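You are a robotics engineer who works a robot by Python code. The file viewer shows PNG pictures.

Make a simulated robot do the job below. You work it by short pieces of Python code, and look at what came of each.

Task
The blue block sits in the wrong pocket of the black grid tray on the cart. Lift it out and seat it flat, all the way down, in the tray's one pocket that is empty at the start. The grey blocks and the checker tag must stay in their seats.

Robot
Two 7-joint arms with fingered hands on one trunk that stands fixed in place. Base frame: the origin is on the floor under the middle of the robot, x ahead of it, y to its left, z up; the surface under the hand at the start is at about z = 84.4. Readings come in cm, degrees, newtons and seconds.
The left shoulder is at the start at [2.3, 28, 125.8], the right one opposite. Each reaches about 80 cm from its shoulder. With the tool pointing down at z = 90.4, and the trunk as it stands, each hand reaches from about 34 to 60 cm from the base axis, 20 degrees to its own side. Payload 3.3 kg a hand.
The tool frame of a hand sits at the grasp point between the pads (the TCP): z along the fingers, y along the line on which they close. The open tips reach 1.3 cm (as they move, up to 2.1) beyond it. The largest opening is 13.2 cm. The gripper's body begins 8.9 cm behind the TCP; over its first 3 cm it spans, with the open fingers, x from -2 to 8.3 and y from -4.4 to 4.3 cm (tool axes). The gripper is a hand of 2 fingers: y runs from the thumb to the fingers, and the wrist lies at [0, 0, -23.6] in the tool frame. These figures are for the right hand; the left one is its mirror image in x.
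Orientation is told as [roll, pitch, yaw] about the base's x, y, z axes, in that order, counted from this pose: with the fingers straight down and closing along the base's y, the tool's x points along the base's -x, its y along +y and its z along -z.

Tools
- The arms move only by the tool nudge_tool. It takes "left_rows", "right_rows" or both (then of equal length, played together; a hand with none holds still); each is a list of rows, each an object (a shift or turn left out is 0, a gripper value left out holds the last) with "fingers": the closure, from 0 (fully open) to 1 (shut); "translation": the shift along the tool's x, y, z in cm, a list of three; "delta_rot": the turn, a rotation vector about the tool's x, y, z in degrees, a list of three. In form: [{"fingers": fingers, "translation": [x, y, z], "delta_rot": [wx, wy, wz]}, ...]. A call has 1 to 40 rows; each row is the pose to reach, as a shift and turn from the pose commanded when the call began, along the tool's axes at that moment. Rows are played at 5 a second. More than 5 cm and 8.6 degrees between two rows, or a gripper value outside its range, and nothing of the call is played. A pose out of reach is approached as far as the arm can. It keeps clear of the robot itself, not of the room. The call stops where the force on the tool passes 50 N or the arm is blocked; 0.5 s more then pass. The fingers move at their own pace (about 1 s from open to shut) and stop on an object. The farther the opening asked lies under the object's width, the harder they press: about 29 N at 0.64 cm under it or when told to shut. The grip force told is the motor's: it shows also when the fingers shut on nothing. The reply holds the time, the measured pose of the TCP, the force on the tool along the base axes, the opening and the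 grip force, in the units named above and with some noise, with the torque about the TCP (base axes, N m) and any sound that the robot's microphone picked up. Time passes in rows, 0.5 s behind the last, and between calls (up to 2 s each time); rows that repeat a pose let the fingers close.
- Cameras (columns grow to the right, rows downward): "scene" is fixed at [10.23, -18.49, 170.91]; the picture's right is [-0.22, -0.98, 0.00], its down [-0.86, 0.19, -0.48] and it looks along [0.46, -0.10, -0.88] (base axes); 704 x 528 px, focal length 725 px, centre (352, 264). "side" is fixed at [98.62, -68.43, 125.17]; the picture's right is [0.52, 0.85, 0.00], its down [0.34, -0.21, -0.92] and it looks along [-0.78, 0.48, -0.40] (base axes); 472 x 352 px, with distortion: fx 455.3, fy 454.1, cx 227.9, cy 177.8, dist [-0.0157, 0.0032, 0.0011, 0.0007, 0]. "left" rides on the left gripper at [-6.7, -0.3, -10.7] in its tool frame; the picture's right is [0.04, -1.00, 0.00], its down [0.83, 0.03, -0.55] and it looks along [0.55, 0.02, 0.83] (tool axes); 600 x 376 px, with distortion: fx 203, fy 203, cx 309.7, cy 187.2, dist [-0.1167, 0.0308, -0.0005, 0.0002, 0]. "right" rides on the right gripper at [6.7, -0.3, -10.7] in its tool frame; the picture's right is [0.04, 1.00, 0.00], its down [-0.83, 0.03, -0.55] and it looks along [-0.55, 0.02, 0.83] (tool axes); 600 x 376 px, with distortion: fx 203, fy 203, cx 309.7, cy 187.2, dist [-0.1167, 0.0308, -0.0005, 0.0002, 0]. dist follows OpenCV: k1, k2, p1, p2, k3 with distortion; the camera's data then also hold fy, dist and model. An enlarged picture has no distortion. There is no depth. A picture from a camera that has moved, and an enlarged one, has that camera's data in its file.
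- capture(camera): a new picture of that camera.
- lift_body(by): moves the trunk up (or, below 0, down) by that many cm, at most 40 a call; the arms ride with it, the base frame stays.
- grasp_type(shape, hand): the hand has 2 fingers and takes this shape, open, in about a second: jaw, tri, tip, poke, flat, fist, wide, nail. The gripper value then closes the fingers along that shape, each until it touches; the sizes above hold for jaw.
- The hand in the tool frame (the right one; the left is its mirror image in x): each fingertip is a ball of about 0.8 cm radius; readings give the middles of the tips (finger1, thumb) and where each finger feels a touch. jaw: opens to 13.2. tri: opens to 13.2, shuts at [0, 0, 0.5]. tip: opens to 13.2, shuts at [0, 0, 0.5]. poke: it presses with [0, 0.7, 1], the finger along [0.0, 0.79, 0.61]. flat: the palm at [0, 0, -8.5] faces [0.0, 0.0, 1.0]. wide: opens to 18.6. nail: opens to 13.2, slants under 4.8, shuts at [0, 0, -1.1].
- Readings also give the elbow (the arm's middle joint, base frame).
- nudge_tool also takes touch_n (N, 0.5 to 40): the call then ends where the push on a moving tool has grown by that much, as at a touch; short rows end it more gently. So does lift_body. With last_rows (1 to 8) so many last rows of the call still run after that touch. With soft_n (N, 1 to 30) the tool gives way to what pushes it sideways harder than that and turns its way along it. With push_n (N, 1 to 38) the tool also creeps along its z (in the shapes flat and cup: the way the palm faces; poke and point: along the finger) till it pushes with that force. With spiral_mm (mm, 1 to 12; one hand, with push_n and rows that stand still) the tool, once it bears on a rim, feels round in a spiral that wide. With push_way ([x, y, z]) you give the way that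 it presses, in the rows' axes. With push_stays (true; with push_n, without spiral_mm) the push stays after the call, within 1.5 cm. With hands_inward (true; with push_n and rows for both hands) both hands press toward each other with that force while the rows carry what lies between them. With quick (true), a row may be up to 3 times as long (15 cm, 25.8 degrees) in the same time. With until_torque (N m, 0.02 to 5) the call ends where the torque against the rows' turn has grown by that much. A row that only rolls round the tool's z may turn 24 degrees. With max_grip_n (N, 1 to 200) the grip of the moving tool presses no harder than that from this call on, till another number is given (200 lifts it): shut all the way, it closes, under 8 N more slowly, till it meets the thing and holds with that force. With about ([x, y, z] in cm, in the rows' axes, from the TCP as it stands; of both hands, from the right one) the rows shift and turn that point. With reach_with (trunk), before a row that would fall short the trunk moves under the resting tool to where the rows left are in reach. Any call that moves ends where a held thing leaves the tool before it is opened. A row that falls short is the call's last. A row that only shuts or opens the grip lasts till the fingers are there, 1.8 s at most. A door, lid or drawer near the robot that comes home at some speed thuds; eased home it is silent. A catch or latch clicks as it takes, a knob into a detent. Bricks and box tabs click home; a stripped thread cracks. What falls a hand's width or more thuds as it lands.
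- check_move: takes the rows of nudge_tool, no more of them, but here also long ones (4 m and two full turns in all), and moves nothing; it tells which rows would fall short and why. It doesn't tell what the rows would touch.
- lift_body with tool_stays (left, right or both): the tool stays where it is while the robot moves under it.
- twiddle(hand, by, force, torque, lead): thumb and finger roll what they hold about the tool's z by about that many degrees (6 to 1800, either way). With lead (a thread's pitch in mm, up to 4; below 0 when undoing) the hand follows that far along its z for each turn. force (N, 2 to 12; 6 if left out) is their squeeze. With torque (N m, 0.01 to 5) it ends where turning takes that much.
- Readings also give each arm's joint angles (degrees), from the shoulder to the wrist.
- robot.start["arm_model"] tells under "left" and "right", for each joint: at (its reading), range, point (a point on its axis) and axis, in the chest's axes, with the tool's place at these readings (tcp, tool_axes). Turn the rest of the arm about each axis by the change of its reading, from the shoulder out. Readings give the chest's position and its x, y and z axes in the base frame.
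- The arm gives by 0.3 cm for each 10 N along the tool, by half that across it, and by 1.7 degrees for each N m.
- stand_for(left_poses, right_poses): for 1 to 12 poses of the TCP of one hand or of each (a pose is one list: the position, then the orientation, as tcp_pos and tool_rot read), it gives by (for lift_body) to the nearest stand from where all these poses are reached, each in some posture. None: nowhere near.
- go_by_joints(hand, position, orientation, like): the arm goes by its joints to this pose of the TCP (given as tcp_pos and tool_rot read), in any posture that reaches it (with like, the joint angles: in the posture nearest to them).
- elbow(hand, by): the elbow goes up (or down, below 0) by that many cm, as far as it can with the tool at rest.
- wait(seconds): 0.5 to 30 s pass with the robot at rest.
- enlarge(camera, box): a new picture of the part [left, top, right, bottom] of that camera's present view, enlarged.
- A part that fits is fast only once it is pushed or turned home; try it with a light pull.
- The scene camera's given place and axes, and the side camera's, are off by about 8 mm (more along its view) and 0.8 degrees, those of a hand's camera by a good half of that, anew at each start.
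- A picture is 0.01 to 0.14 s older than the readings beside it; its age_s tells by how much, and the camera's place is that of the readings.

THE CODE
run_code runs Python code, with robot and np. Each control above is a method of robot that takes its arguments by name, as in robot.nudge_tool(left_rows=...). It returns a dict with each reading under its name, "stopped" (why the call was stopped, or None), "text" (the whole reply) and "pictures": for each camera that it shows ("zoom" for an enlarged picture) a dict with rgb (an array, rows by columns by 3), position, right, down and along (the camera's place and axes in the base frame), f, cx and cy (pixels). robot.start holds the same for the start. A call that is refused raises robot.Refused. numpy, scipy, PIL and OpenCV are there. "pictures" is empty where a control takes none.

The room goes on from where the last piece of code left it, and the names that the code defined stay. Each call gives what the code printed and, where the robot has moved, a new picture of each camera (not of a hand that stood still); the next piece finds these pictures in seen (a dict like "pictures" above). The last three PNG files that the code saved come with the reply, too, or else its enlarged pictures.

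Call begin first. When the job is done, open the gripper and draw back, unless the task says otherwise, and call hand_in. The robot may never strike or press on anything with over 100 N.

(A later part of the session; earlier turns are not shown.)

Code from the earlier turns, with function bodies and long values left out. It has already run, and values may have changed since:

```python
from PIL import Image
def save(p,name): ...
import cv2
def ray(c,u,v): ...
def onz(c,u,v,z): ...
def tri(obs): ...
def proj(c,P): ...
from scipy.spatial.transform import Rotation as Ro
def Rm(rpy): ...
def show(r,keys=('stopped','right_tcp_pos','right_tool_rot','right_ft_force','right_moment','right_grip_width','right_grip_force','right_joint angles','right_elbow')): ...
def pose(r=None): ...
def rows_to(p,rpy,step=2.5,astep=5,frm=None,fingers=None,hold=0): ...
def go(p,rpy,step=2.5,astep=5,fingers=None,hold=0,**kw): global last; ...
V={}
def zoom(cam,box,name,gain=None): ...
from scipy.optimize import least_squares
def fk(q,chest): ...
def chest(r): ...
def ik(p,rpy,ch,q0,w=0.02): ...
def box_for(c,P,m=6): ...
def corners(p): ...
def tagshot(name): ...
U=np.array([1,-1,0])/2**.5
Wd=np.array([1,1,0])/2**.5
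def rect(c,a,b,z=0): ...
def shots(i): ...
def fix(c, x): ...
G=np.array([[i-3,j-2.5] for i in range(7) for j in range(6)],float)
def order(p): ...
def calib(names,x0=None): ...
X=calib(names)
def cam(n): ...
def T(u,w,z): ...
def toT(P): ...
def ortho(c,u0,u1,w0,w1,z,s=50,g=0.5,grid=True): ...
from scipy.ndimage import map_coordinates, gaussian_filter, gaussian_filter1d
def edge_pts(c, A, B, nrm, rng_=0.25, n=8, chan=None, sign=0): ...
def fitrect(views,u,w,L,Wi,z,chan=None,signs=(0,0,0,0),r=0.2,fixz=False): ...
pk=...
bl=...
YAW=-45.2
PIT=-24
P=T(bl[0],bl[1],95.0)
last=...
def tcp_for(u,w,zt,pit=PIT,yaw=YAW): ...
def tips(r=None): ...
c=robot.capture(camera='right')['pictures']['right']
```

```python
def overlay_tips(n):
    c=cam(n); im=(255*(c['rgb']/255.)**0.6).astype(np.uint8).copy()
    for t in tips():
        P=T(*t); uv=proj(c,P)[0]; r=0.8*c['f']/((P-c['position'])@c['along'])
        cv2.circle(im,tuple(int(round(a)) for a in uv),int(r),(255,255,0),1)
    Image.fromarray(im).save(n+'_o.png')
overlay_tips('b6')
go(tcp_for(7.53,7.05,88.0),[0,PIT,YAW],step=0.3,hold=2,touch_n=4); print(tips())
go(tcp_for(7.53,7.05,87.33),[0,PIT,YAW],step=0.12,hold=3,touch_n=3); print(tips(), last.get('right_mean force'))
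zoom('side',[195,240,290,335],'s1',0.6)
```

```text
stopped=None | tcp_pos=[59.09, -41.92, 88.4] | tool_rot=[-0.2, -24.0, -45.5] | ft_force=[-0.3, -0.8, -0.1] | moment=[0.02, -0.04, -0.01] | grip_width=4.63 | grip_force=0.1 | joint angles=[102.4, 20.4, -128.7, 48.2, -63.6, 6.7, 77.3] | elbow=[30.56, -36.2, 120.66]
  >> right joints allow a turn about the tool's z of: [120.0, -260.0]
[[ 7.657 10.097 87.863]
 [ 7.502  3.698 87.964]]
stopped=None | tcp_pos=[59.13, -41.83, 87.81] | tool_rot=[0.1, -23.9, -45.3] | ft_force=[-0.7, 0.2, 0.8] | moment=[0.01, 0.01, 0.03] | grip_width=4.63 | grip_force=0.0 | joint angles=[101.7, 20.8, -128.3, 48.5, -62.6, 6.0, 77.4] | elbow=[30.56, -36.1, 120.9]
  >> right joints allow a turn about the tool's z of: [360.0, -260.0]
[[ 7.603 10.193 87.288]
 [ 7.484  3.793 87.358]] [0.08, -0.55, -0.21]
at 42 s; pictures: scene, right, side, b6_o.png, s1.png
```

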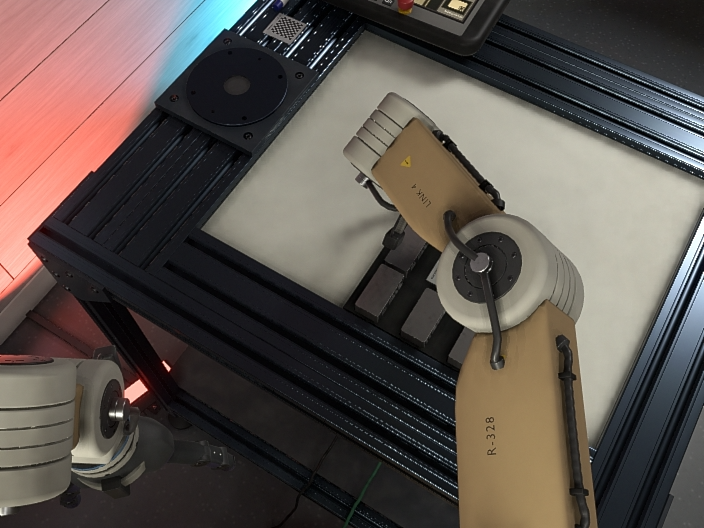

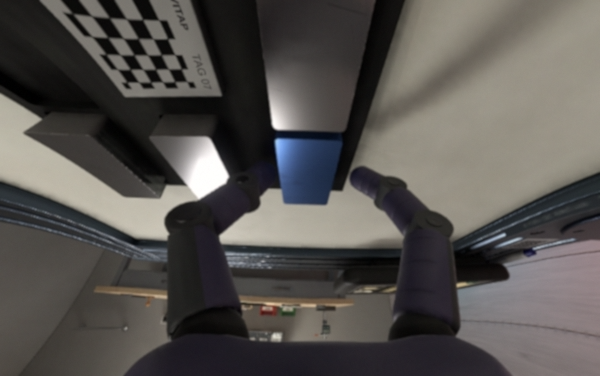

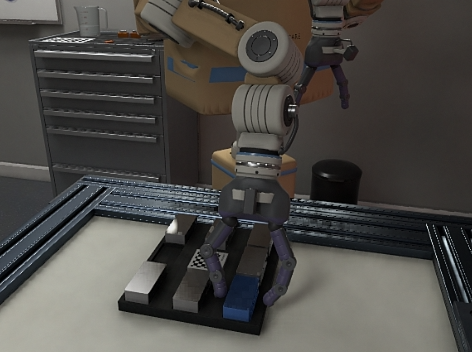

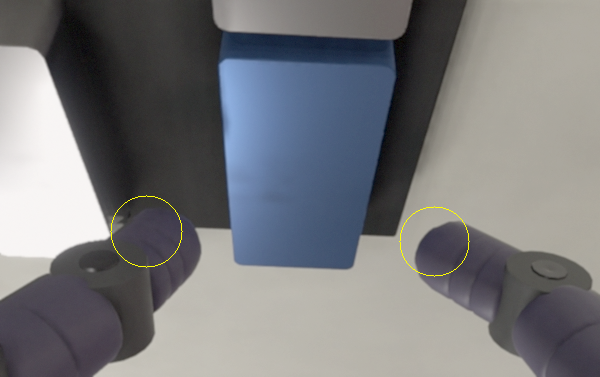

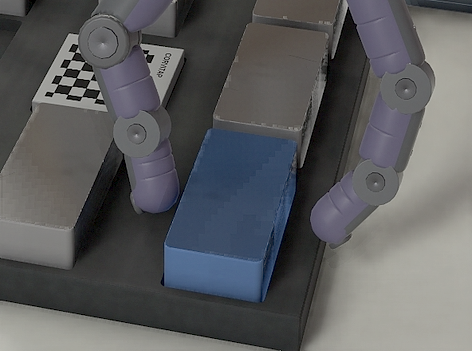

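```python
go(tcp_for(7.50,6.75,87.30),[0,PIT,YAW],step=0.12,hold=3,touch_n=3); print(tips(), last.get('right_mean force'))
p=zoom('right',[240,125,385,215],'b7',0.5); overlay_tips('b7')
fitrect([('b7',[0,1,2,3])],bl[0],bl[1],6.9,3.45,87.87,r=0.15,fixz=True)
zoom('side',[195,255,290,335],'s1',0.6)
```

```text
stopped=None | tcp_pos=[58.98, -41.95, 87.8] | tool_rot=[0.1, -23.9, -45.3] | ft_force=[-0.5, -0.6, -0.4] | moment=[0.0, -0.04, 0.01] | grip_width=4.63 | grip_force=0.1 | joint angles=[101.9, 21.4, -128.2, 49.4, -62.6, 5.6, 77.5] | elbow=[30.46, -36.68, 120.65]
  >> right joints allow a turn about the tool's z of: [120.0, -260.0]
[[ 7.582 10.002 87.278]
 [ 7.463  3.602 87.348]] [0.1, -0.05, 0.15]
u,w,L,W,yaw,z [ 7.43   7.056  6.887  3.411 -0.343 87.87 ] mad 0.005
at 43 s; pictures: scene, side, b7.png, b7_o.png, s1.png
```

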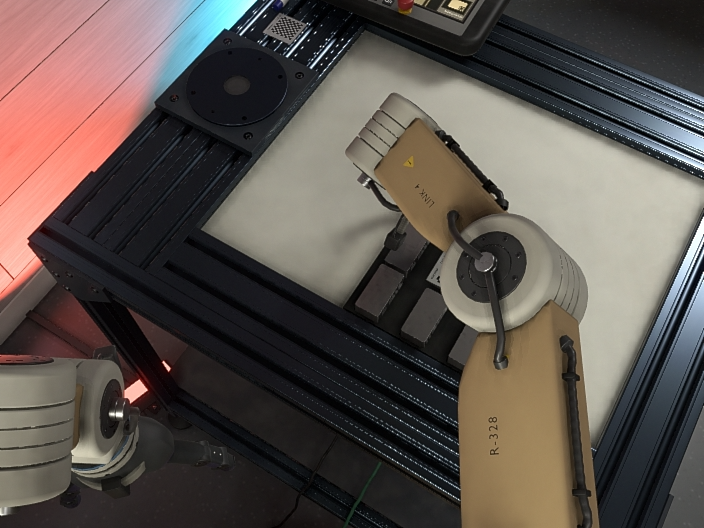

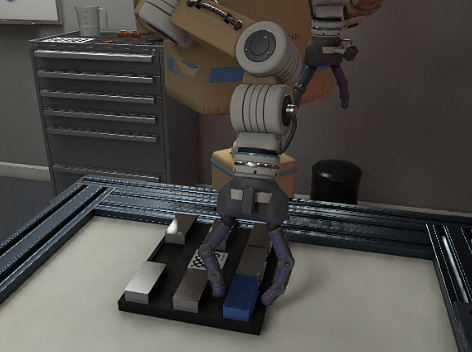

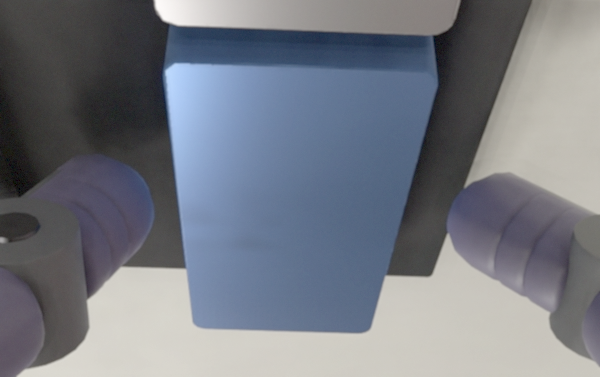

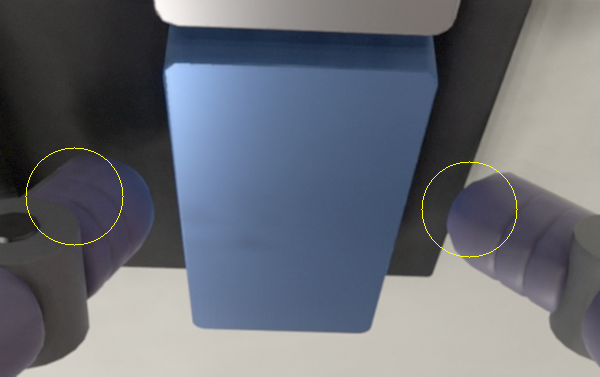

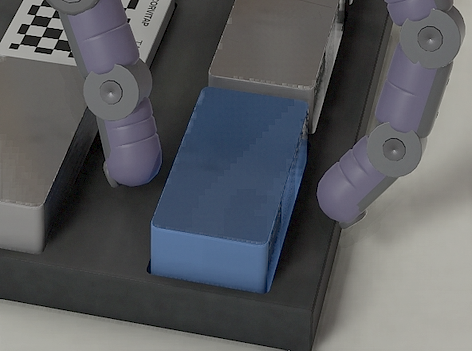

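```python
go(tcp_for(7.42,6.66,87.28),[0,PIT,YAW],step=0.12,hold=2,touch_n=3); print(tips())
go(tcp_for(7.42,6.66,86.7),[0,PIT,YAW],step=0.03,touch_n=1.5); print(tips())
print(last['text'])
zoom('side',[195,255,290,335],'s1',0.6)
```

```text
stopped=None | tcp_pos=[58.83, -42.04, 87.76] | tool_rot=[0.1, -23.9, -45.3] | ft_force=[0.1, -0.2, 0.7] | moment=[0.0, 0.01, 0.04] | grip_width=4.63 | grip_force=0.0 | joint angles=[102.1, 21.9, -127.9, 50.4, -62.7, 5.1, 77.8] | elbow=[30.2, -36.73, 120.95]
  >> right joints allow a turn about the tool's z of: [120.0, -260.0]
[[ 7.54   9.832 87.238]
 [ 7.42   3.432 87.308]]
stopped=stopped in row 9 (right hand): the force on the tool changed by as much as was asked; the commanded pose now lies on the row's line, as far along as the tool got | tcp_pos=[58.94, -42.01, 87.5] | tool_rot=[-0.4, -24.2, -44.6] | ft_force=[-0.4, 0.2, -1.2] | moment=[0.02, -0.01, 0.0] | grip_width=4.64 | grip_force=0.0 | joint angles=[101.7, 21.5, -128.2, 50.0, -62.5, 5.0, 77.3] | elbow=[30.3, -36.59, 120.81]
  >> right joints allow a turn about the tool's z of: [360.0, -260.0]
  >> stopped in row 9 (right hand): the force on the tool changed by as much as was asked; the commanded pose now lies on the row's line, as far along as the tool got
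[[ 7.572  9.929 86.954]
 [ 7.507  3.529 87.075]]
time_s: 46.1
left_tcp_pos: [28.2, -2.93, 99.63]
left_tool_rot: [0.2, 0.1, 0.0]
left_ft_force: [0.1, 0.4, -0.1]
left_moment: [0.02, 0.0, -0.01]
left_grip_width: 13.18
left_grip_force: 0.0
left_shape: jaw
left_fingertips: [[-0.06, 7.39, 0.5], [0.02, -7.49, 0.47]]
left_joint angles: [119.3, -14.5, -88.7, 90.2, -83.9, 26.5, -73.5]
left_elbow: [26.9, 18.1, 130.42]
right_tcp_pos: [58.94, -42.01, 87.5]
right_tool_rot: [-0.4, -24.2, -44.6]
right_ft_force: [-0.4, 0.2, -1.2]
right_moment: [0.02, -0.01, 0.0]
right_grip_width: 4.64
right_grip_force: 0.0
right_shape: jaw
right_fingertips: [[-0.03, 3.16, 0.59], [0.02, -3.24, 0.48]]
right_joint angles: [101.7, 21.5, -128.2, 50.0, -62.5, 5.0, 77.3]
right_elbow: [30.3, -36.59, 120.81]
right joints allow a turn about the tool's z of: [360.0, -260.0]
trunk travel left (down, up): [-45.7, 30.3]
chest position: [1.1, -0.12, 117.64]
chest axes: [[0.9994, 0.0001, -0.0352], [0.0, 1.0, 0.0017], [0.0352, -0.0017, 0.9994]]
stopped in row 9 (right hand): the force on the tool changed by as much as was asked; the commanded pose now lies on the row's line, as far along as the tool got
at 46 s; pictures: scene, side, s1.png
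```

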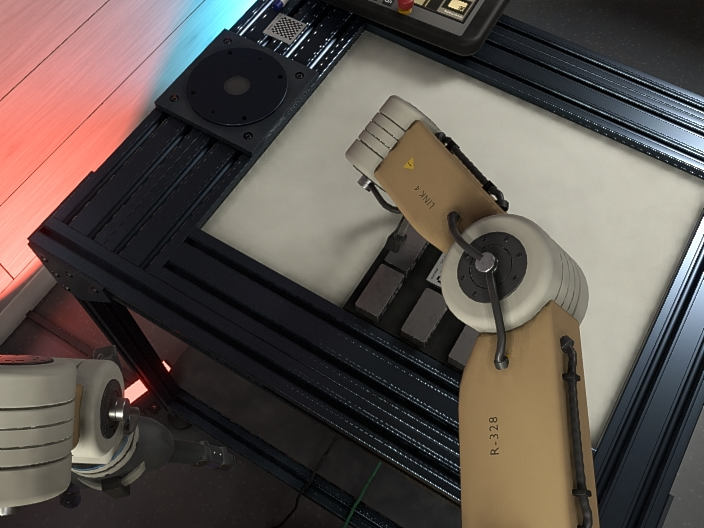

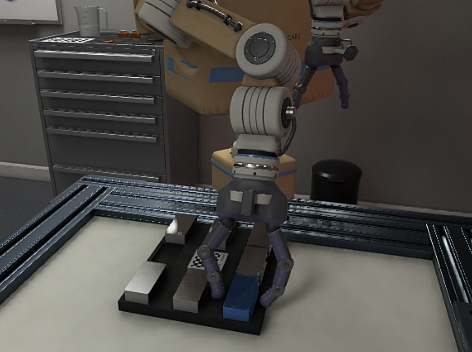

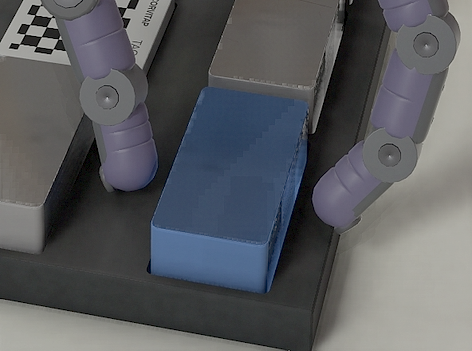

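```python
go(tcp_for(7.44,6.68,87.22),[0,PIT,YAW],step=0.1,hold=3); print(tips(), last.get('right_mean force'))
last=robot.nudge_tool(right_rows=[{'fingers':0.69}]*3,max_grip_n=7); show(last); print(tips(), last.get('right_mean force'))
last=robot.nudge_tool(right_rows=[{'fingers':0.85}]*5,max_grip_n=7); show(last); print(tips(), last.get('right_mean force'))
print(last['text'])
p=zoom('right',[240,125,385,215],'b8',0.5)
fitrect([('b8',[0,1,2,3])],bl[0],bl[1],6.9,3.45,87.87,r=0.15,fixz=True)
zoom('side',[195,255,290,335],'s1',0.6)
```

```text
stopped=None | tcp_pos=[58.87, -41.86, 87.58] | tool_rot=[0.3, -24.2, -45.4] | ft_force=[0.3, 0.5, 1.5] | moment=[0.01, -0.01, -0.01] | grip_width=4.64 | grip_force=0.0 | joint angles=[99.2, 22.9, -121.9, 48.9, -64.7, 0.5, 74.8] | elbow=[30.15, -36.99, 120.42]
  >> right joints allow a turn about the tool's z of: [120.0, -260.0]
[[ 7.444  9.989 87.069]
 [ 7.323  3.589 87.119]] [0.04, 0.09, 0.35]
stopped=None | tcp_pos=[58.87, -41.87, 87.58] | tool_rot=[0.4, -24.3, -45.4] | ft_force=[-0.2, 0.0, 0.3] | moment=[0.03, -0.02, -0.02] | grip_width=4.04 | grip_force=0.0 | joint angles=[99.2, 23.0, -121.9, 48.9, -64.7, 0.6, 74.8] | elbow=[30.15, -36.99, 120.42]
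[[ 7.393  9.643 87.146]
 [ 7.288  3.864 87.073]] [-0.05, 0.01, 0.05]
stopped=None | tcp_pos=[58.87, -41.87, 87.58] | tool_rot=[0.4, -24.3, -45.4] | ft_force=[-0.9, -0.6, -0.4] | moment=[-0.01, -0.03, 0.0] | grip_width=3.08 | grip_force=7.7 | joint angles=[99.2, 23.0, -121.9, 48.9, -64.7, 0.6, 74.8] | elbow=[30.15, -36.99, 120.42]
[[ 7.336  8.973 87.117]
 [ 7.425  4.503 87.094]] [-0.17, 0.05, 0.11]
time_s: 50.1
left_tcp_pos: [28.21, -2.93, 99.63]
left_tool_rot: [0.2, 0.1, 0.0]
left_ft_force: [0.0, 0.2, 0.4]
left_mean force: [-0.02, 0.01, -0.01]
left_moment: [0.0, 0.02, 0.02]
left_grip_width: 13.18
left_grip_force: 0.1
left_shape: jaw
left_fingertips: [[-0.06, 7.39, 0.5], [0.02, -7.49, 0.47]]
left_joint angles: [118.4, -14.5, -89.2, 90.6, -83.4, 25.6, -73.2]
left_elbow: [27.11, 17.97, 130.75]
right_tcp_pos: [58.87, -41.87, 87.58]
right_tool_rot: [0.4, -24.3, -45.4]
right_ft_force: [-0.9, -0.6, -0.4]
right_mean force: [-0.17, 0.05, 0.11]
right_moment: [-0.01, -0.03, 0.0]
right_grip_width: 3.08
right_grip_force: 7.7
right_shape: jaw
right_fingertips: [[0.05, 2.15, 0.5], [-0.05, -2.32, 0.54]]
right_touch: [[0.08, 1.64, 0.52], [0.05, -1.63, 0.46]]
right_joint angles: [99.2, 23.0, -121.9, 48.9, -64.7, 0.6, 74.8]
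right_elbow: [30.15, -36.99, 120.42]
right joints allow a turn about the tool's z of: [360.0, -260.0]
trunk travel left (down, up): [-46.4, 29.7]
chest position: [1.08, -0.29, 118.2]
chest axes: [[0.9994, 0.0001, -0.0334], [0.0, 1.0, 0.0018], [0.0334, -0.0018, 0.9994]]
u,w,L,W,yaw,z [ 7.533  7.042  6.871  3.372 -0.453 87.87 ] mad 0.007
at 50 s; pictures: scene, right, side, b8.png, s1.png
```

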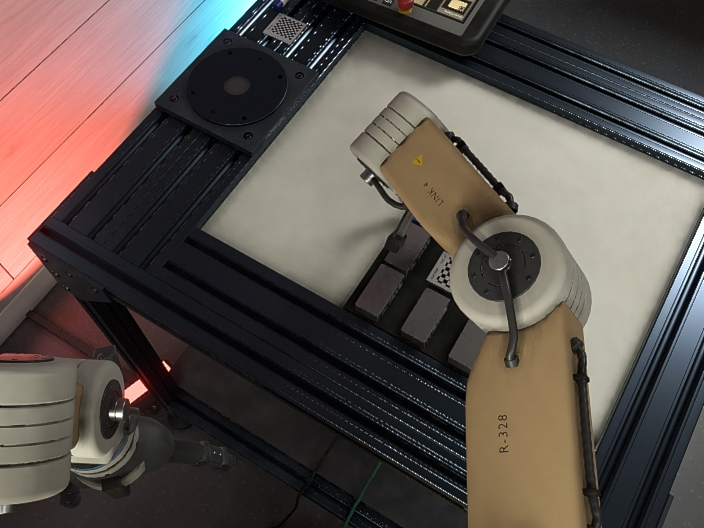

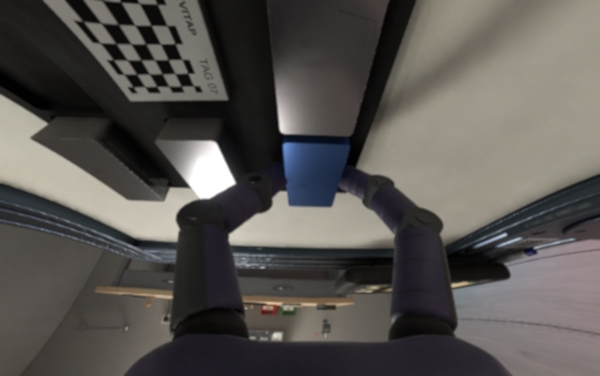

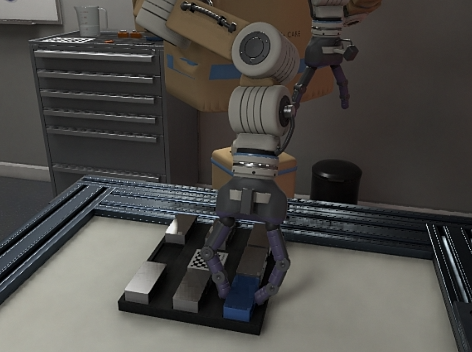

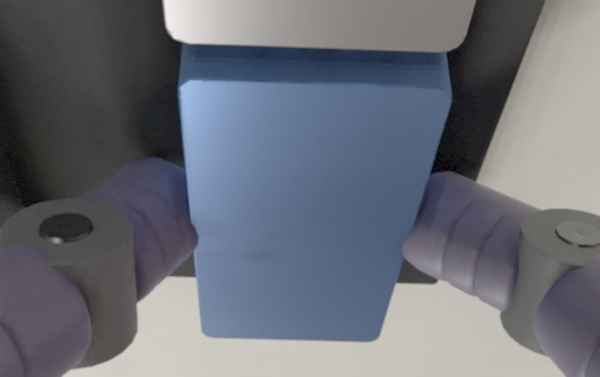

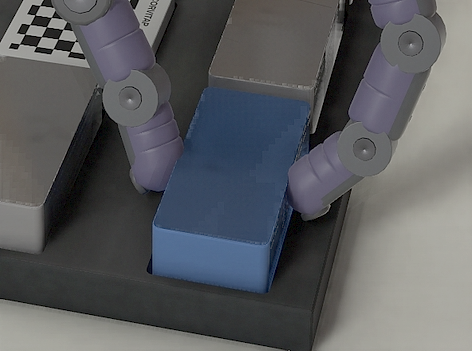

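```python
last=robot.nudge_tool(right_rows=[{'fingers':0.9}]*4,max_grip_n=15); show(last); print(last['right_touch'], last.get('right_mean force'))
pg,Rg=pose()
go(pg+[0,0,0.6],Rg,step=0.1,hold=4,touch_n=12); print(tips(), last.get('right_mean force'),last.get('right_touch'))
zoom('side',[195,255,290,335],'s1',0.6)
```

```text
stopped=None | tcp_pos=[58.88, -41.87, 87.56] | tool_rot=[0.4, -24.3, -45.4] | ft_force=[-0.1, -0.2, -1.4] | moment=[0.04, 0.01, 0.0] | grip_width=2.99 | grip_force=14.7 | joint angles=[99.2, 23.0, -121.9, 49.0, -64.7, 0.5, 74.8] | elbow=[30.15, -36.99, 120.42]
[[0.02, 1.7, 0.49], [0.07, -1.68, 0.42]] [0.17, -0.14, 0.27]
stopped=None | tcp_pos=[58.82, -42.0, 88.16] | tool_rot=[0.4, -24.3, -45.4] | ft_force=[-0.9, -1.3, -1.1] | moment=[0.04, 0.03, 0.0] | grip_width=3.02 | grip_force=14.9 | joint angles=[100.1, 23.4, -121.6, 49.7, -65.4, 0.5, 74.7] | elbow=[30.15, -37.23, 121.02]
  >> right joints allow a turn about the tool's z of: [120.0, -260.0]
[[ 7.392  8.846 87.697]
 [ 7.372  4.396 87.723]] [0.18, 0.21, -1.47] [[0.03, 1.81, 0.56], [0.02, -1.67, 0.34]]
at 53 s; pictures: scene, right, side, s1.png
```

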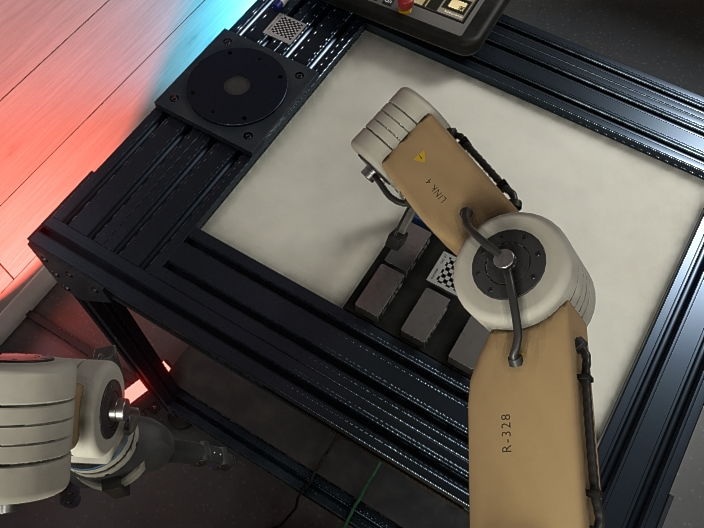

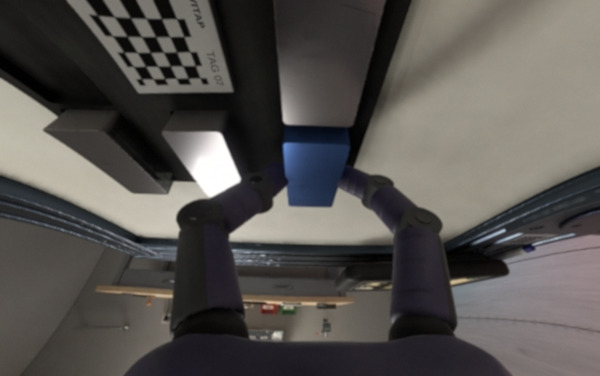

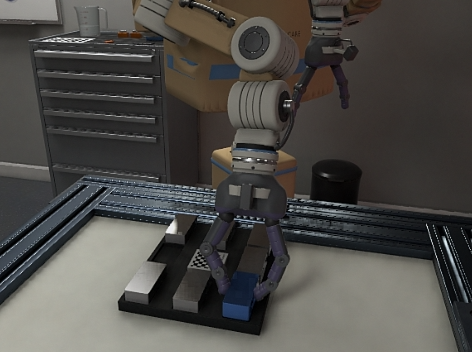

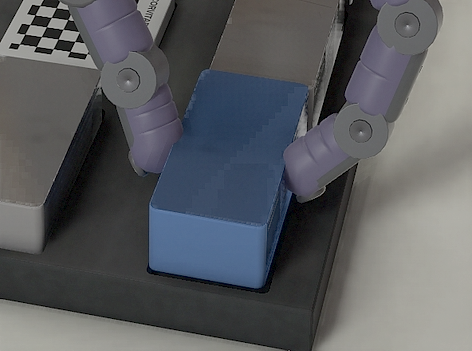

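```python
go(pg+[0,0,2.6],Rg,step=0.25,hold=1,touch_n=8)
go(pg+[0,0,5.0],Rg,step=0.6,hold=4); print(tips(), last.get('right_mean force'),last.get('right_touch'))
p=zoom('right',[240,100,385,215],'b9',0.5)
zoom('side',[185,225,300,335],'s1',0.6)
```

```text
stopped=None | tcp_pos=[58.9, -41.76, 90.18] | tool_rot=[0.4, -24.3, -45.4] | ft_force=[-0.2, -0.4, -0.9] | moment=[0.0, 0.0, 0.0] | grip_width=3.02 | grip_force=14.7 | joint angles=[102.3, 23.2, -121.0, 49.8, -67.7, 1.2, 74.2] | elbow=[30.15, -37.25, 121.86]
  >> right joints allow a turn about the tool's z of: [120.0, -260.0]
stopped=None | tcp_pos=[58.65, -41.79, 92.73] | tool_rot=[0.4, -24.3, -45.4] | ft_force=[0.0, 0.1, -0.8] | moment=[-0.02, -0.02, 0.05] | grip_width=3.02 | grip_force=15.0 | joint angles=[105.1, 23.5, -120.3, 50.4, -70.5, 2.0, 73.5] | elbow=[29.85, -37.52, 123.36]
  >> right joints allow a turn about the tool's z of: [120.0, -260.0]
[[ 7.124  8.874 92.267]
 [ 7.103  4.424 92.293]] [-0.16, -0.11, -1.64] [[-0.01, 1.63, 0.44], [-0.02, -1.68, 0.46]]
at 57 s; pictures: scene, right, side, b9.png, s1.png
```

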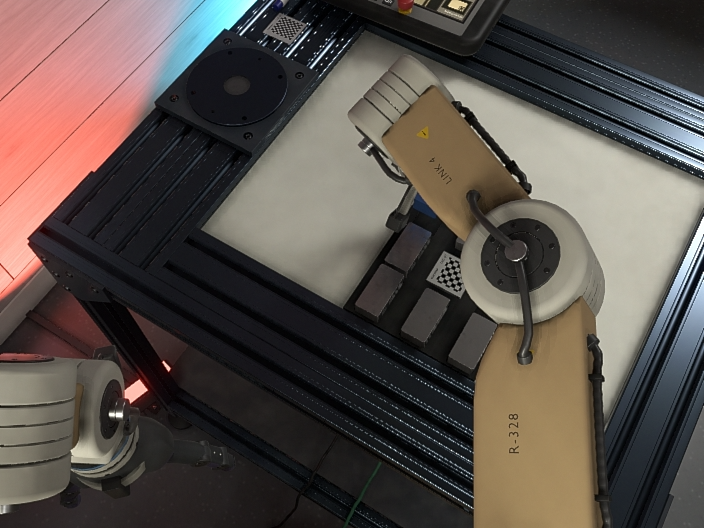

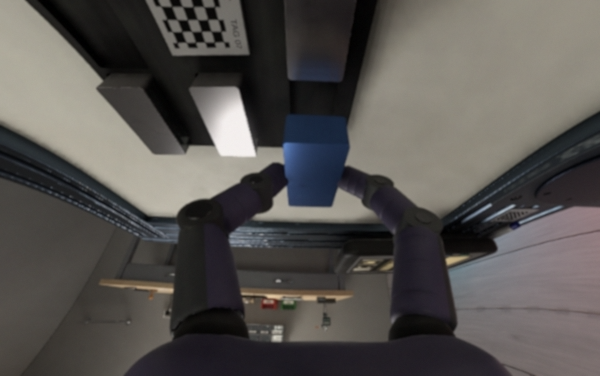

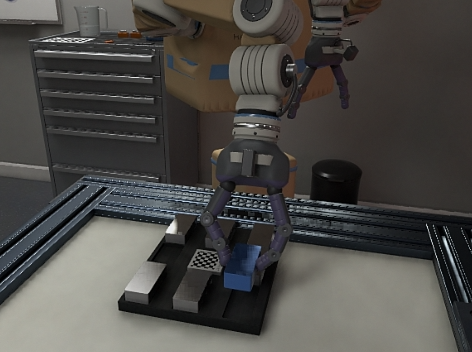

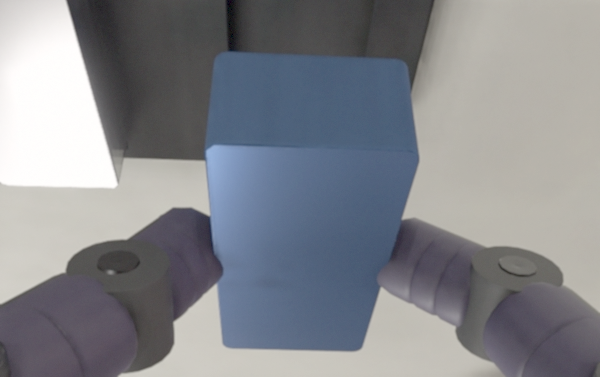

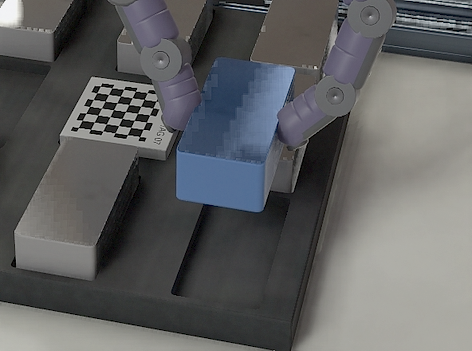

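```python
zt=87.87+(pose()[0][2]-87.58)
fb=fitrect([('b9',[0,1,2,3])],7.25,6.95,6.9,3.42,zt,r=0.2,fixz=True); print(toT(pose()[0]), toT(pg))
D=(pk[0]-7.52)*U+(pk[1]-7.04)*Wd
tgt=pg+D
print(tgt, robot.check_move(right_rows=rows_to(tgt+[0,0,5],Rg,step=1.0))['text'])
go(tgt+[0,0,5],Rg,step=1.0,hold=3); print(last.get('right_mean force'),last.get('right_touch'))
c=robot.capture(camera='right')['pictures']['right']
p=zoom('right',[240,60,385,215],'c1',0.5)
zoom('side',[110,190,240,320],'s1',0.6)
```

```text
u,w,L,W,yaw,z [ 7.093  7.03   6.896  3.538  0.277 93.02 ] mad 0.008
[ 6.955  6.722 92.73 ] [ 7.174  6.828 87.56 ]
[ 44.06  -45.967  87.56 ] every row is in reach
right fingertips at the last pose, as now bent (base frame): [[46.0, -44.7, 92.1], [42.8, -47.8, 92.1]]
stopped=None | tcp_pos=[44.15, -46.16, 92.66] | tool_rot=[0.2, -24.0, -45.3] | ft_force=[-0.3, -0.1, -2.0] | moment=[0.01, -0.02, 0.01] | grip_width=3.02 | grip_force=14.7 | joint angles=[117.1, 53.9, -120.6, 105.2, -78.3, -12.5, 94.0] | elbow=[20.59, -50.04, 125.32]
  >> right joints allow a turn about the tool's z of: [80.0, -270.0]
[-0.17, 0.09, -1.27] [[-0.05, 1.66, 0.5], [-0.02, -1.68, 0.33]]
at 62 s; pictures: scene, right, side, c1.png, s1.png
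```

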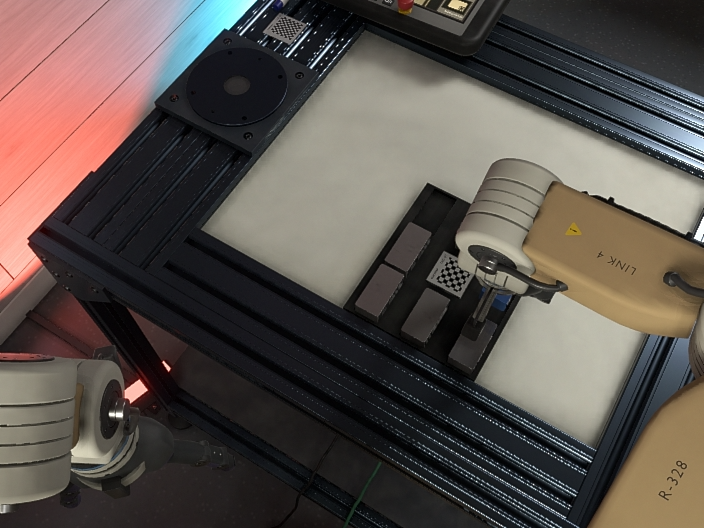

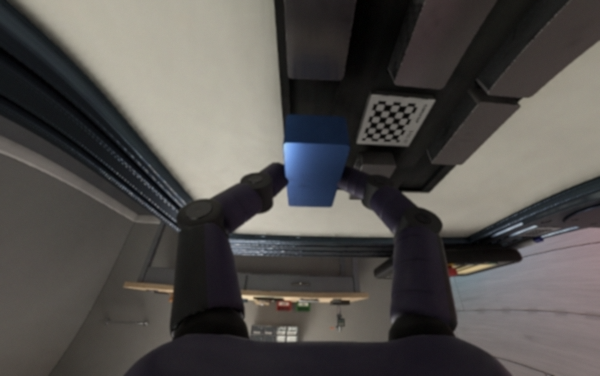

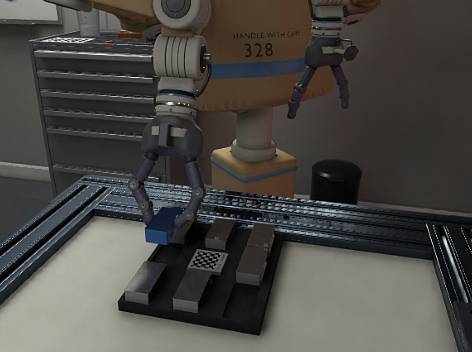

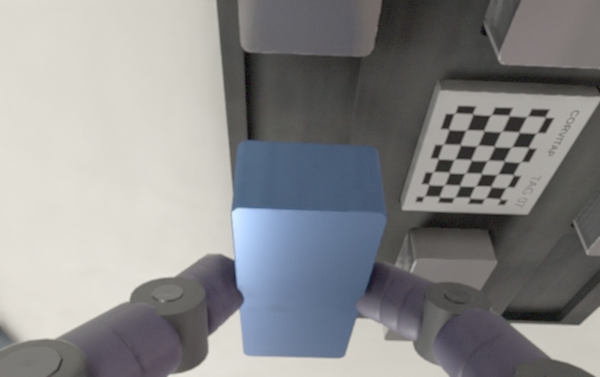

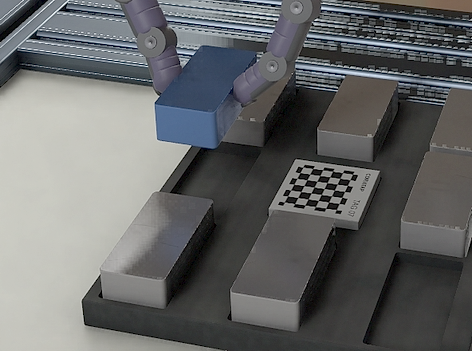

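```python
a_=np.radians(X[9]); TP=X[6:9]+G[:,:1]*X[10]*np.array([np.cos(a_),np.sin(a_),0])+G[:,1:]*X[11]*np.array([-np.sin(a_),np.cos(a_),0])
def refine(n,tagview=None):
    # correct the camera by the tag (tagview: another zoom from the same pose)
    c=fix(V[n],X[:6]); t=fix(V[tagview or n],X[:6]); t['cn']=corners(t)
    if t['cn'] is None: print('no tag'); return c
    o=order(t)
    s=least_squares(lambda e:np.r_[((proj(fix(t,e),TP)-o)/0.4).ravel(),e[:3]/0.04,e[3:]/0.08],np.zeros(6))
    print('cam corr',s.x,'rms',np.sqrt((s.fun**2).mean()).round(2)); return fix(c,s.x)
BT=np.array([U,Wd,[0,0,1]]).T
def boxpts(x,loc): return T(*x[:3])+np.array(loc)@(BT@Ro.from_euler('xyz',x[3:6],degrees=True).as_matrix()).T
def fitbox(c,x0,H=2.1,L=6.89,Wi=3.44,bottom=True,name=None,prior_z=0.3):
    l,w=L/2,Wi/2;x=np.r_[x0,H]
    def E(H):
        e=[([l,-w+.5,0],[l,w-.5,0],[1,0,0],3),([-l,-w+.5,0],[-l,w-.5,0],[-1,0,0],3),
           ([-l+.5,-w,0],[-1.2,-w,0],[0,-1,0],2),([-l+.5,w,0],[-1.2,w,0],[0,1,0],2),([1.6,-w,0],[l-.5,-w,0],[0,-1,0],2),([1.6,w,0],[l-.5,w,0],[0,1,0],2)]
        if bottom: e+=[([-l,-w+.5,-H],[-l,w-.5,-H],[0,0,-1],3)]
        return e
    blue=lambda im:np.log(im[...,2]+8)*2-np.log(im[...,0]+8)*1.0
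    for r in (0.35,0.12):
        obs=[]
        for k,(A,B,N,n) in enumerate(E(x[6])):
            A3,B3=boxpts(x,[A,B]);N3=boxpts(x,[N])[0]-boxpts(x,[[0,0,0]])[0]
            for uv in edge_pts(c,A3,B3,N3,r*(1.6 if k==0 else 1),n): obs.append((k,uv))
        def f(y):
            res=[];e=E(y[6])
            for k,uv in obs:
                a,b=proj(c,boxpts(y,e[k][:2]));d=(b-a)/np.linalg.norm(b-a);res.append(d[0]*(uv-a)[1]-d[1]*(uv-a)[0])
            return np.r_[res,(y[2]-x0[2])/prior_z,(y[6]-H)/0.3,y[3]/1.0]
        s=least_squares(f,x,loss='soft_l1',f_scale=0.7);x=s.x
    print('u,w,z,roll,pitch,yaw,H',x,'mad px',np.median(np.abs(s.fun)).round(2))
    if name:
        im=(255*(c['rgb']/255.)**0.5).astype(np.uint8).copy()
        for A,B,_,_ in E(x[6]):
            a,b=proj(c,boxpts(x,[A,B])); cv2.line(im,tuple((a*16).astype(int)),tuple((b*16).astype(int)),(255,255,0),1,cv2.LINE_AA,4)
        for k,uv in obs: cv2.circle(im,tuple((uv*16).astype(int)),32,(255,0,0),1,cv2.LINE_AA,4)
        q=proj(c,boxpts(np.r_[pk[0],pk[1],pk[5],0,0,pk[4]],[[a*pk[2]/2,b*pk[3]/2,0] for a,b in((1,1),(1,-1),(-1,-1),(-1,1))]))
        cv2.polylines(im,[(q*16).astype(np.int32)],True,(0,255,0),1,cv2.LINE_AA,4)
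        Image.fromarray(im).save(name+'.png')
    return x
x8=fitbox(cam('b8'),[7.5,7.04,87.87,0,0,0],bottom=False,name='f8')
x9=fitbox(cam('b9'),[7.2,7.0,93.0,0,0,0],name='f9')
zoom('right',[350,85,445,160],'tc1'); c1=refine('c1','tc1')
x1=fitbox(c1,[0.1,-6.35,92.95,0,0,0],name='f1')
```

```text
u,w,z,roll,pitch,yaw,H [ 7.378  7.059 87.755 -0.648 -0.247 -0.478  2.1  ] mad px 0.39
u,w,z,roll,pitch,yaw,H [ 7.285  7.2   92.808 -0.078 -0.364 -0.44   2.281] mad px 0.14
cam corr [-0.087  0.007  0.043 -0.062 -0.172 -0.115] rms 1.08
u,w,z,roll,pitch,yaw,H [ 0.153 -6.224 92.78  -0.614 -0.215 -0.973  2.267] mad px 0.28
at 62 s; pictures: f9.png, tc1.png, f1.png
```

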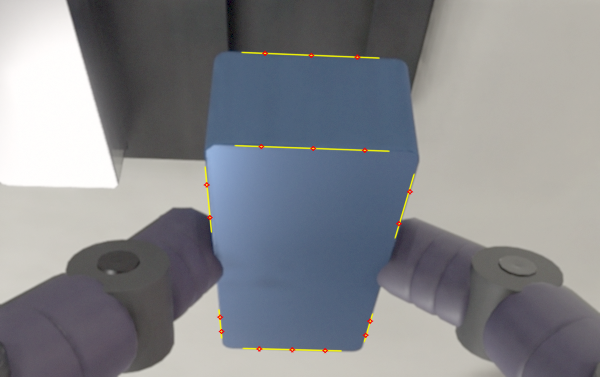

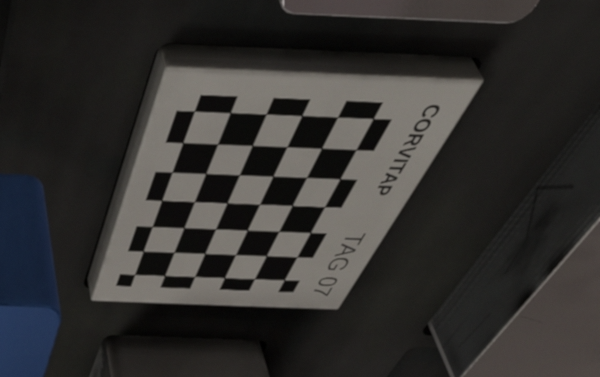

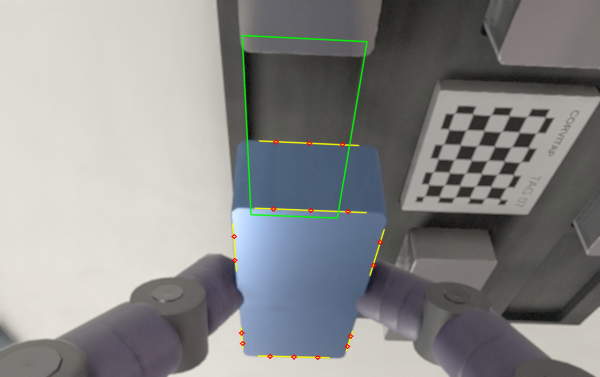

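```python
def meas(tag,z_guess=None):
    p=zoom('right',[265,100,365,215],'c'+tag,0.5)
    c=robot.capture(camera='right')['pictures']['right']
    zoom('right',box_for(fix(c,X[:6]),[T(a*2.4,b*2.2,X[8]) for a in(-1,1) for b in(-1,1)],3),'tc'+tag)
    c1=refine('c'+tag,'tc'+tag)
    t=toT(pose()[0]); g=toT(pg)
    x0=np.r_[t-g+[7.52,7.04,87.87],0,0,-0.4]; print('by readings',x0[:3])
    return fitbox(c1,x0,H=2.27,name='f'+tag,prior_z=0.1)
Rt=Ro.from_euler('z',0.3,degrees=True).as_matrix()@Rg
go(tgt+[0,0,2.7],Rt,step=0.4,hold=4); print(last.get('right_mean force'))
x2=meas('2')
zoom('side',[115,220,215,310],'s1',0.6)
```

```text
stopped=None | tcp_pos=[44.17, -45.75, 89.95] | tool_rot=[0.5, -24.3, -45.4] | ft_force=[0.9, -0.1, -1.3] | moment=[0.02, 0.02, 0.04] | grip_width=3.02 | grip_force=14.6 | joint angles=[113.1, 53.6, -121.2, 105.2, -75.1, -15.9, 94.7] | elbow=[21.2, -50.01, 123.72]
  >> right joints allow a turn about the tool's z of: [80.0, -270.0]
[-0.07, -0.04, -1.3]
cam corr [-0.03   0.035  0.224 -0.135 -0.07  -0.116] rms 0.93
by readings [-0.138 -6.105 90.26 ]
u,w,z,roll,pitch,yaw,H [-0.045 -5.987 90.272 -0.338 -0.496 -0.615  2.261] mad px 0.18
at 64 s; pictures: scene, right, side, tc2.png, f2.png, s1.png
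```

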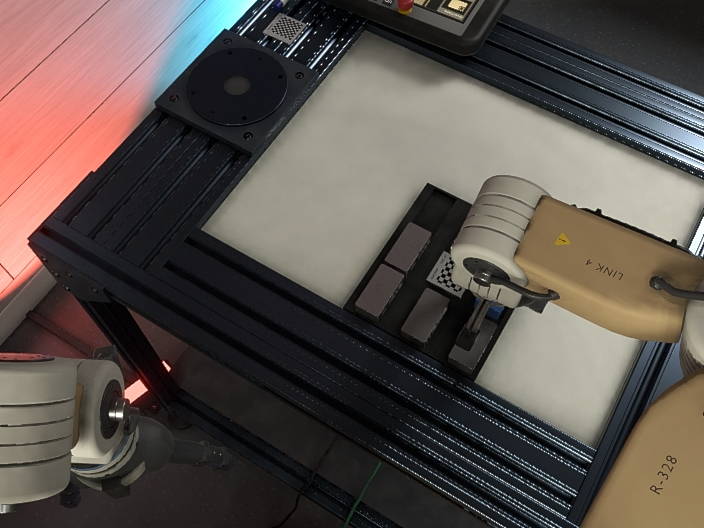

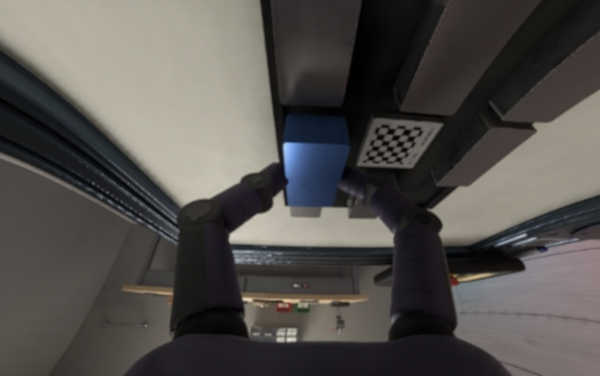

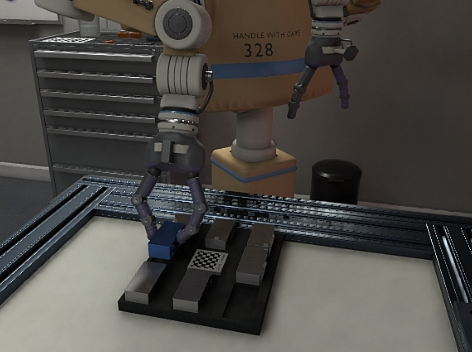

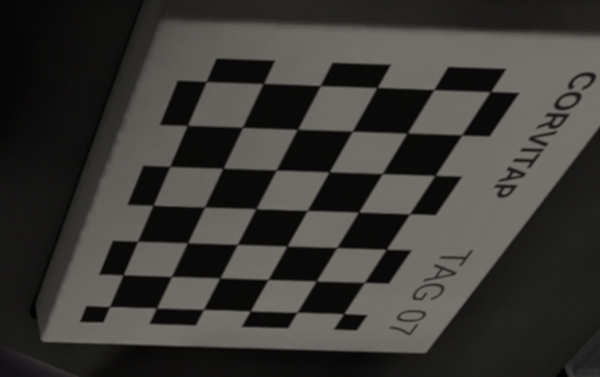

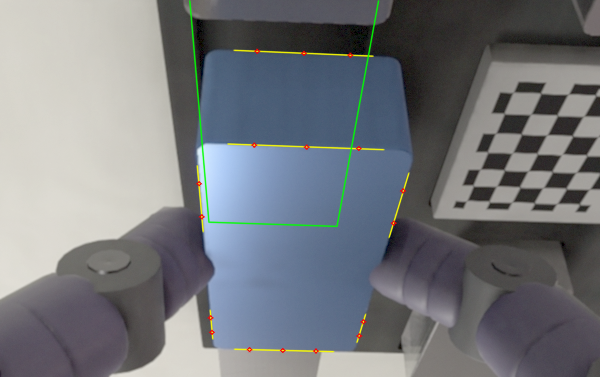

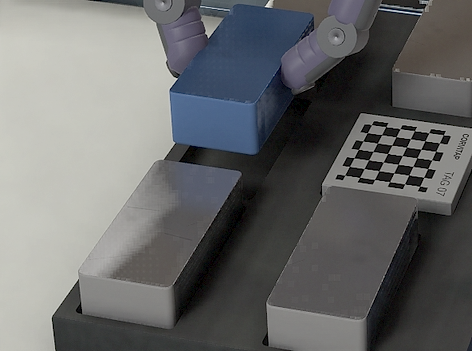

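```python
def shift(du,dw,dz,dyaw=0,step=0.15,hold=4,**kw):
    p,R=pose(); return go(p+du*U+dw*Wd+[0,0,dz],Ro.from_euler('z',dyaw,degrees=True).as_matrix()@R,step=step,hold=hold,**kw)
shift(-0.01,-0.33,-1.25,0.25,touch_n=4); print(last.get('right_mean force'))
x3=meas('3')
zoom('side',[125,230,205,300],'s1',0.6)
```

```text
stopped=None | tcp_pos=[44.05, -46.08, 88.9] | tool_rot=[0.4, -24.3, -44.9] | ft_force=[0.4, -0.6, -1.1] | moment=[-0.05, 0.0, 0.0] | grip_width=3.02 | grip_force=14.8 | joint angles=[111.4, 54.4, -121.5, 105.1, -73.4, -17.3, 93.5] | elbow=[20.9, -50.15, 123.39]
  >> right joints allow a turn about the tool's z of: [80.0, -270.0]
[0.04, 0.1, -1.2]
cam corr [ 0.076 -0.053  0.134 -0.003 -0.08  -0.095] rms 1.1
by readings [ 0.011 -6.423 89.21 ]
u,w,z,roll,pitch,yaw,H [-0.043 -6.308 89.115 -0.514 -0.391 -0.13   1.872] mad px 0.19
at 67 s; pictures: scene, right, side, tc3.png, f3.png, s1.png
```

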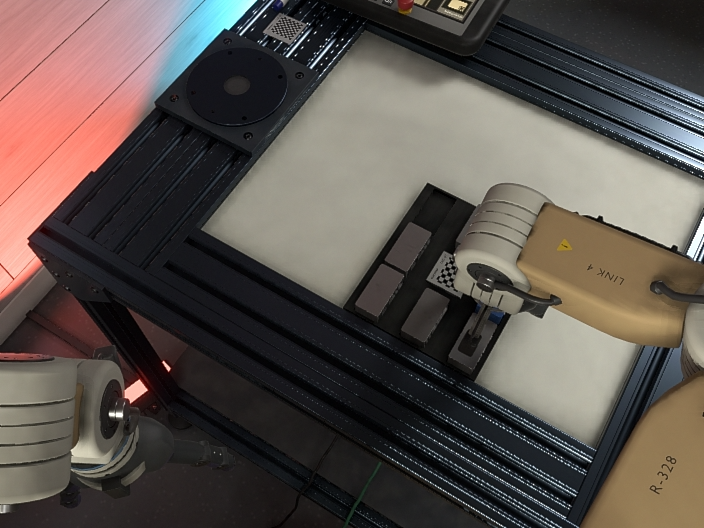

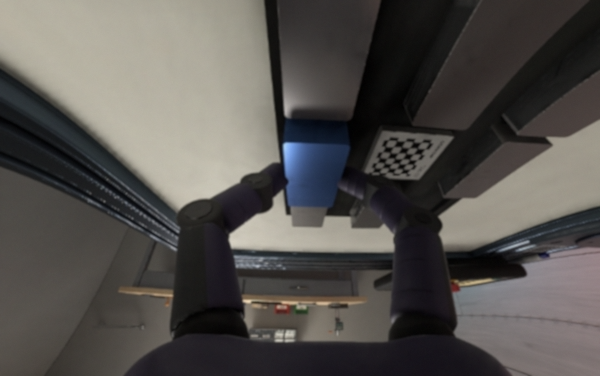

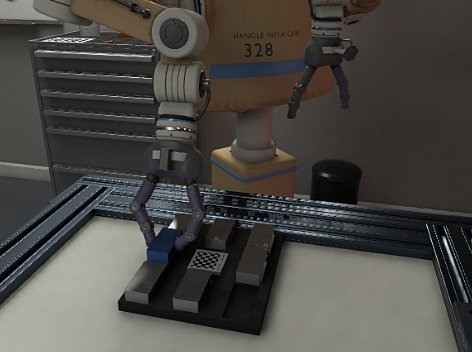

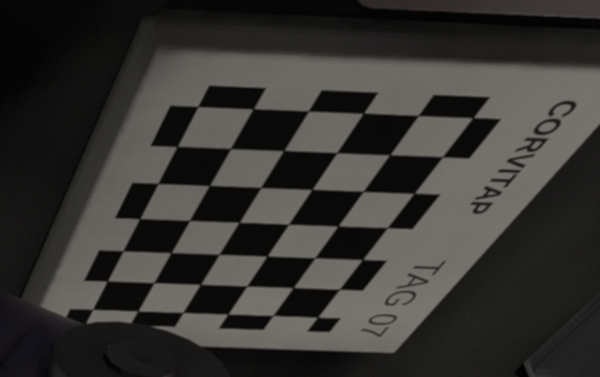

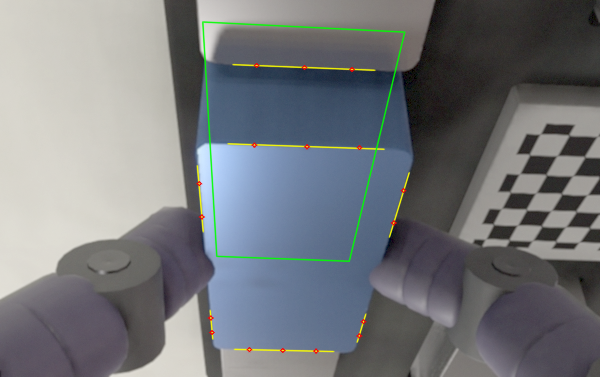

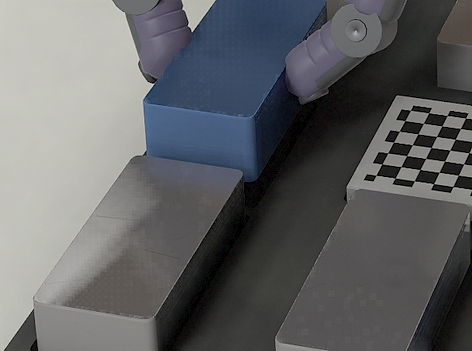

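```python
shift(-0.01,-0.02,-0.85,0,step=0.06,hold=3,touch_n=3); print(last.get('right_mean force'),toT(pose()[0]))
zoom('side',[125,230,205,300],'s1',0.6)
p=zoom('right',[250,100,380,215],'c4',0.5)
```

```text
stopped=stopped in row 16 (right hand): the force on the tool changed by as much as was asked; the commanded pose now lies on the row's line, as far along as the tool got | tcp_pos=[43.85, -46.24, 88.17] | tool_rot=[0.4, -24.3, -44.9] | ft_force=[-0.2, 0.3, -0.8] | moment=[0.0, -0.03, 0.02] | grip_width=3.02 | grip_force=15.3 | joint angles=[110.3, 54.6, -121.6, 104.9, -72.6, -18.2, 93.3] | elbow=[20.84, -50.36, 123.14]
  >> right joints allow a turn about the tool's z of: [80.0, -270.0]
  >> stopped in row 16 (right hand): the force on the tool changed by as much as was asked; the commanded pose now lies on the row's line, as far along as the tool got
None [-0.364 -6.89  88.17 ]
at 71 s; pictures: scene, right, side, s1.png, c4.png
```

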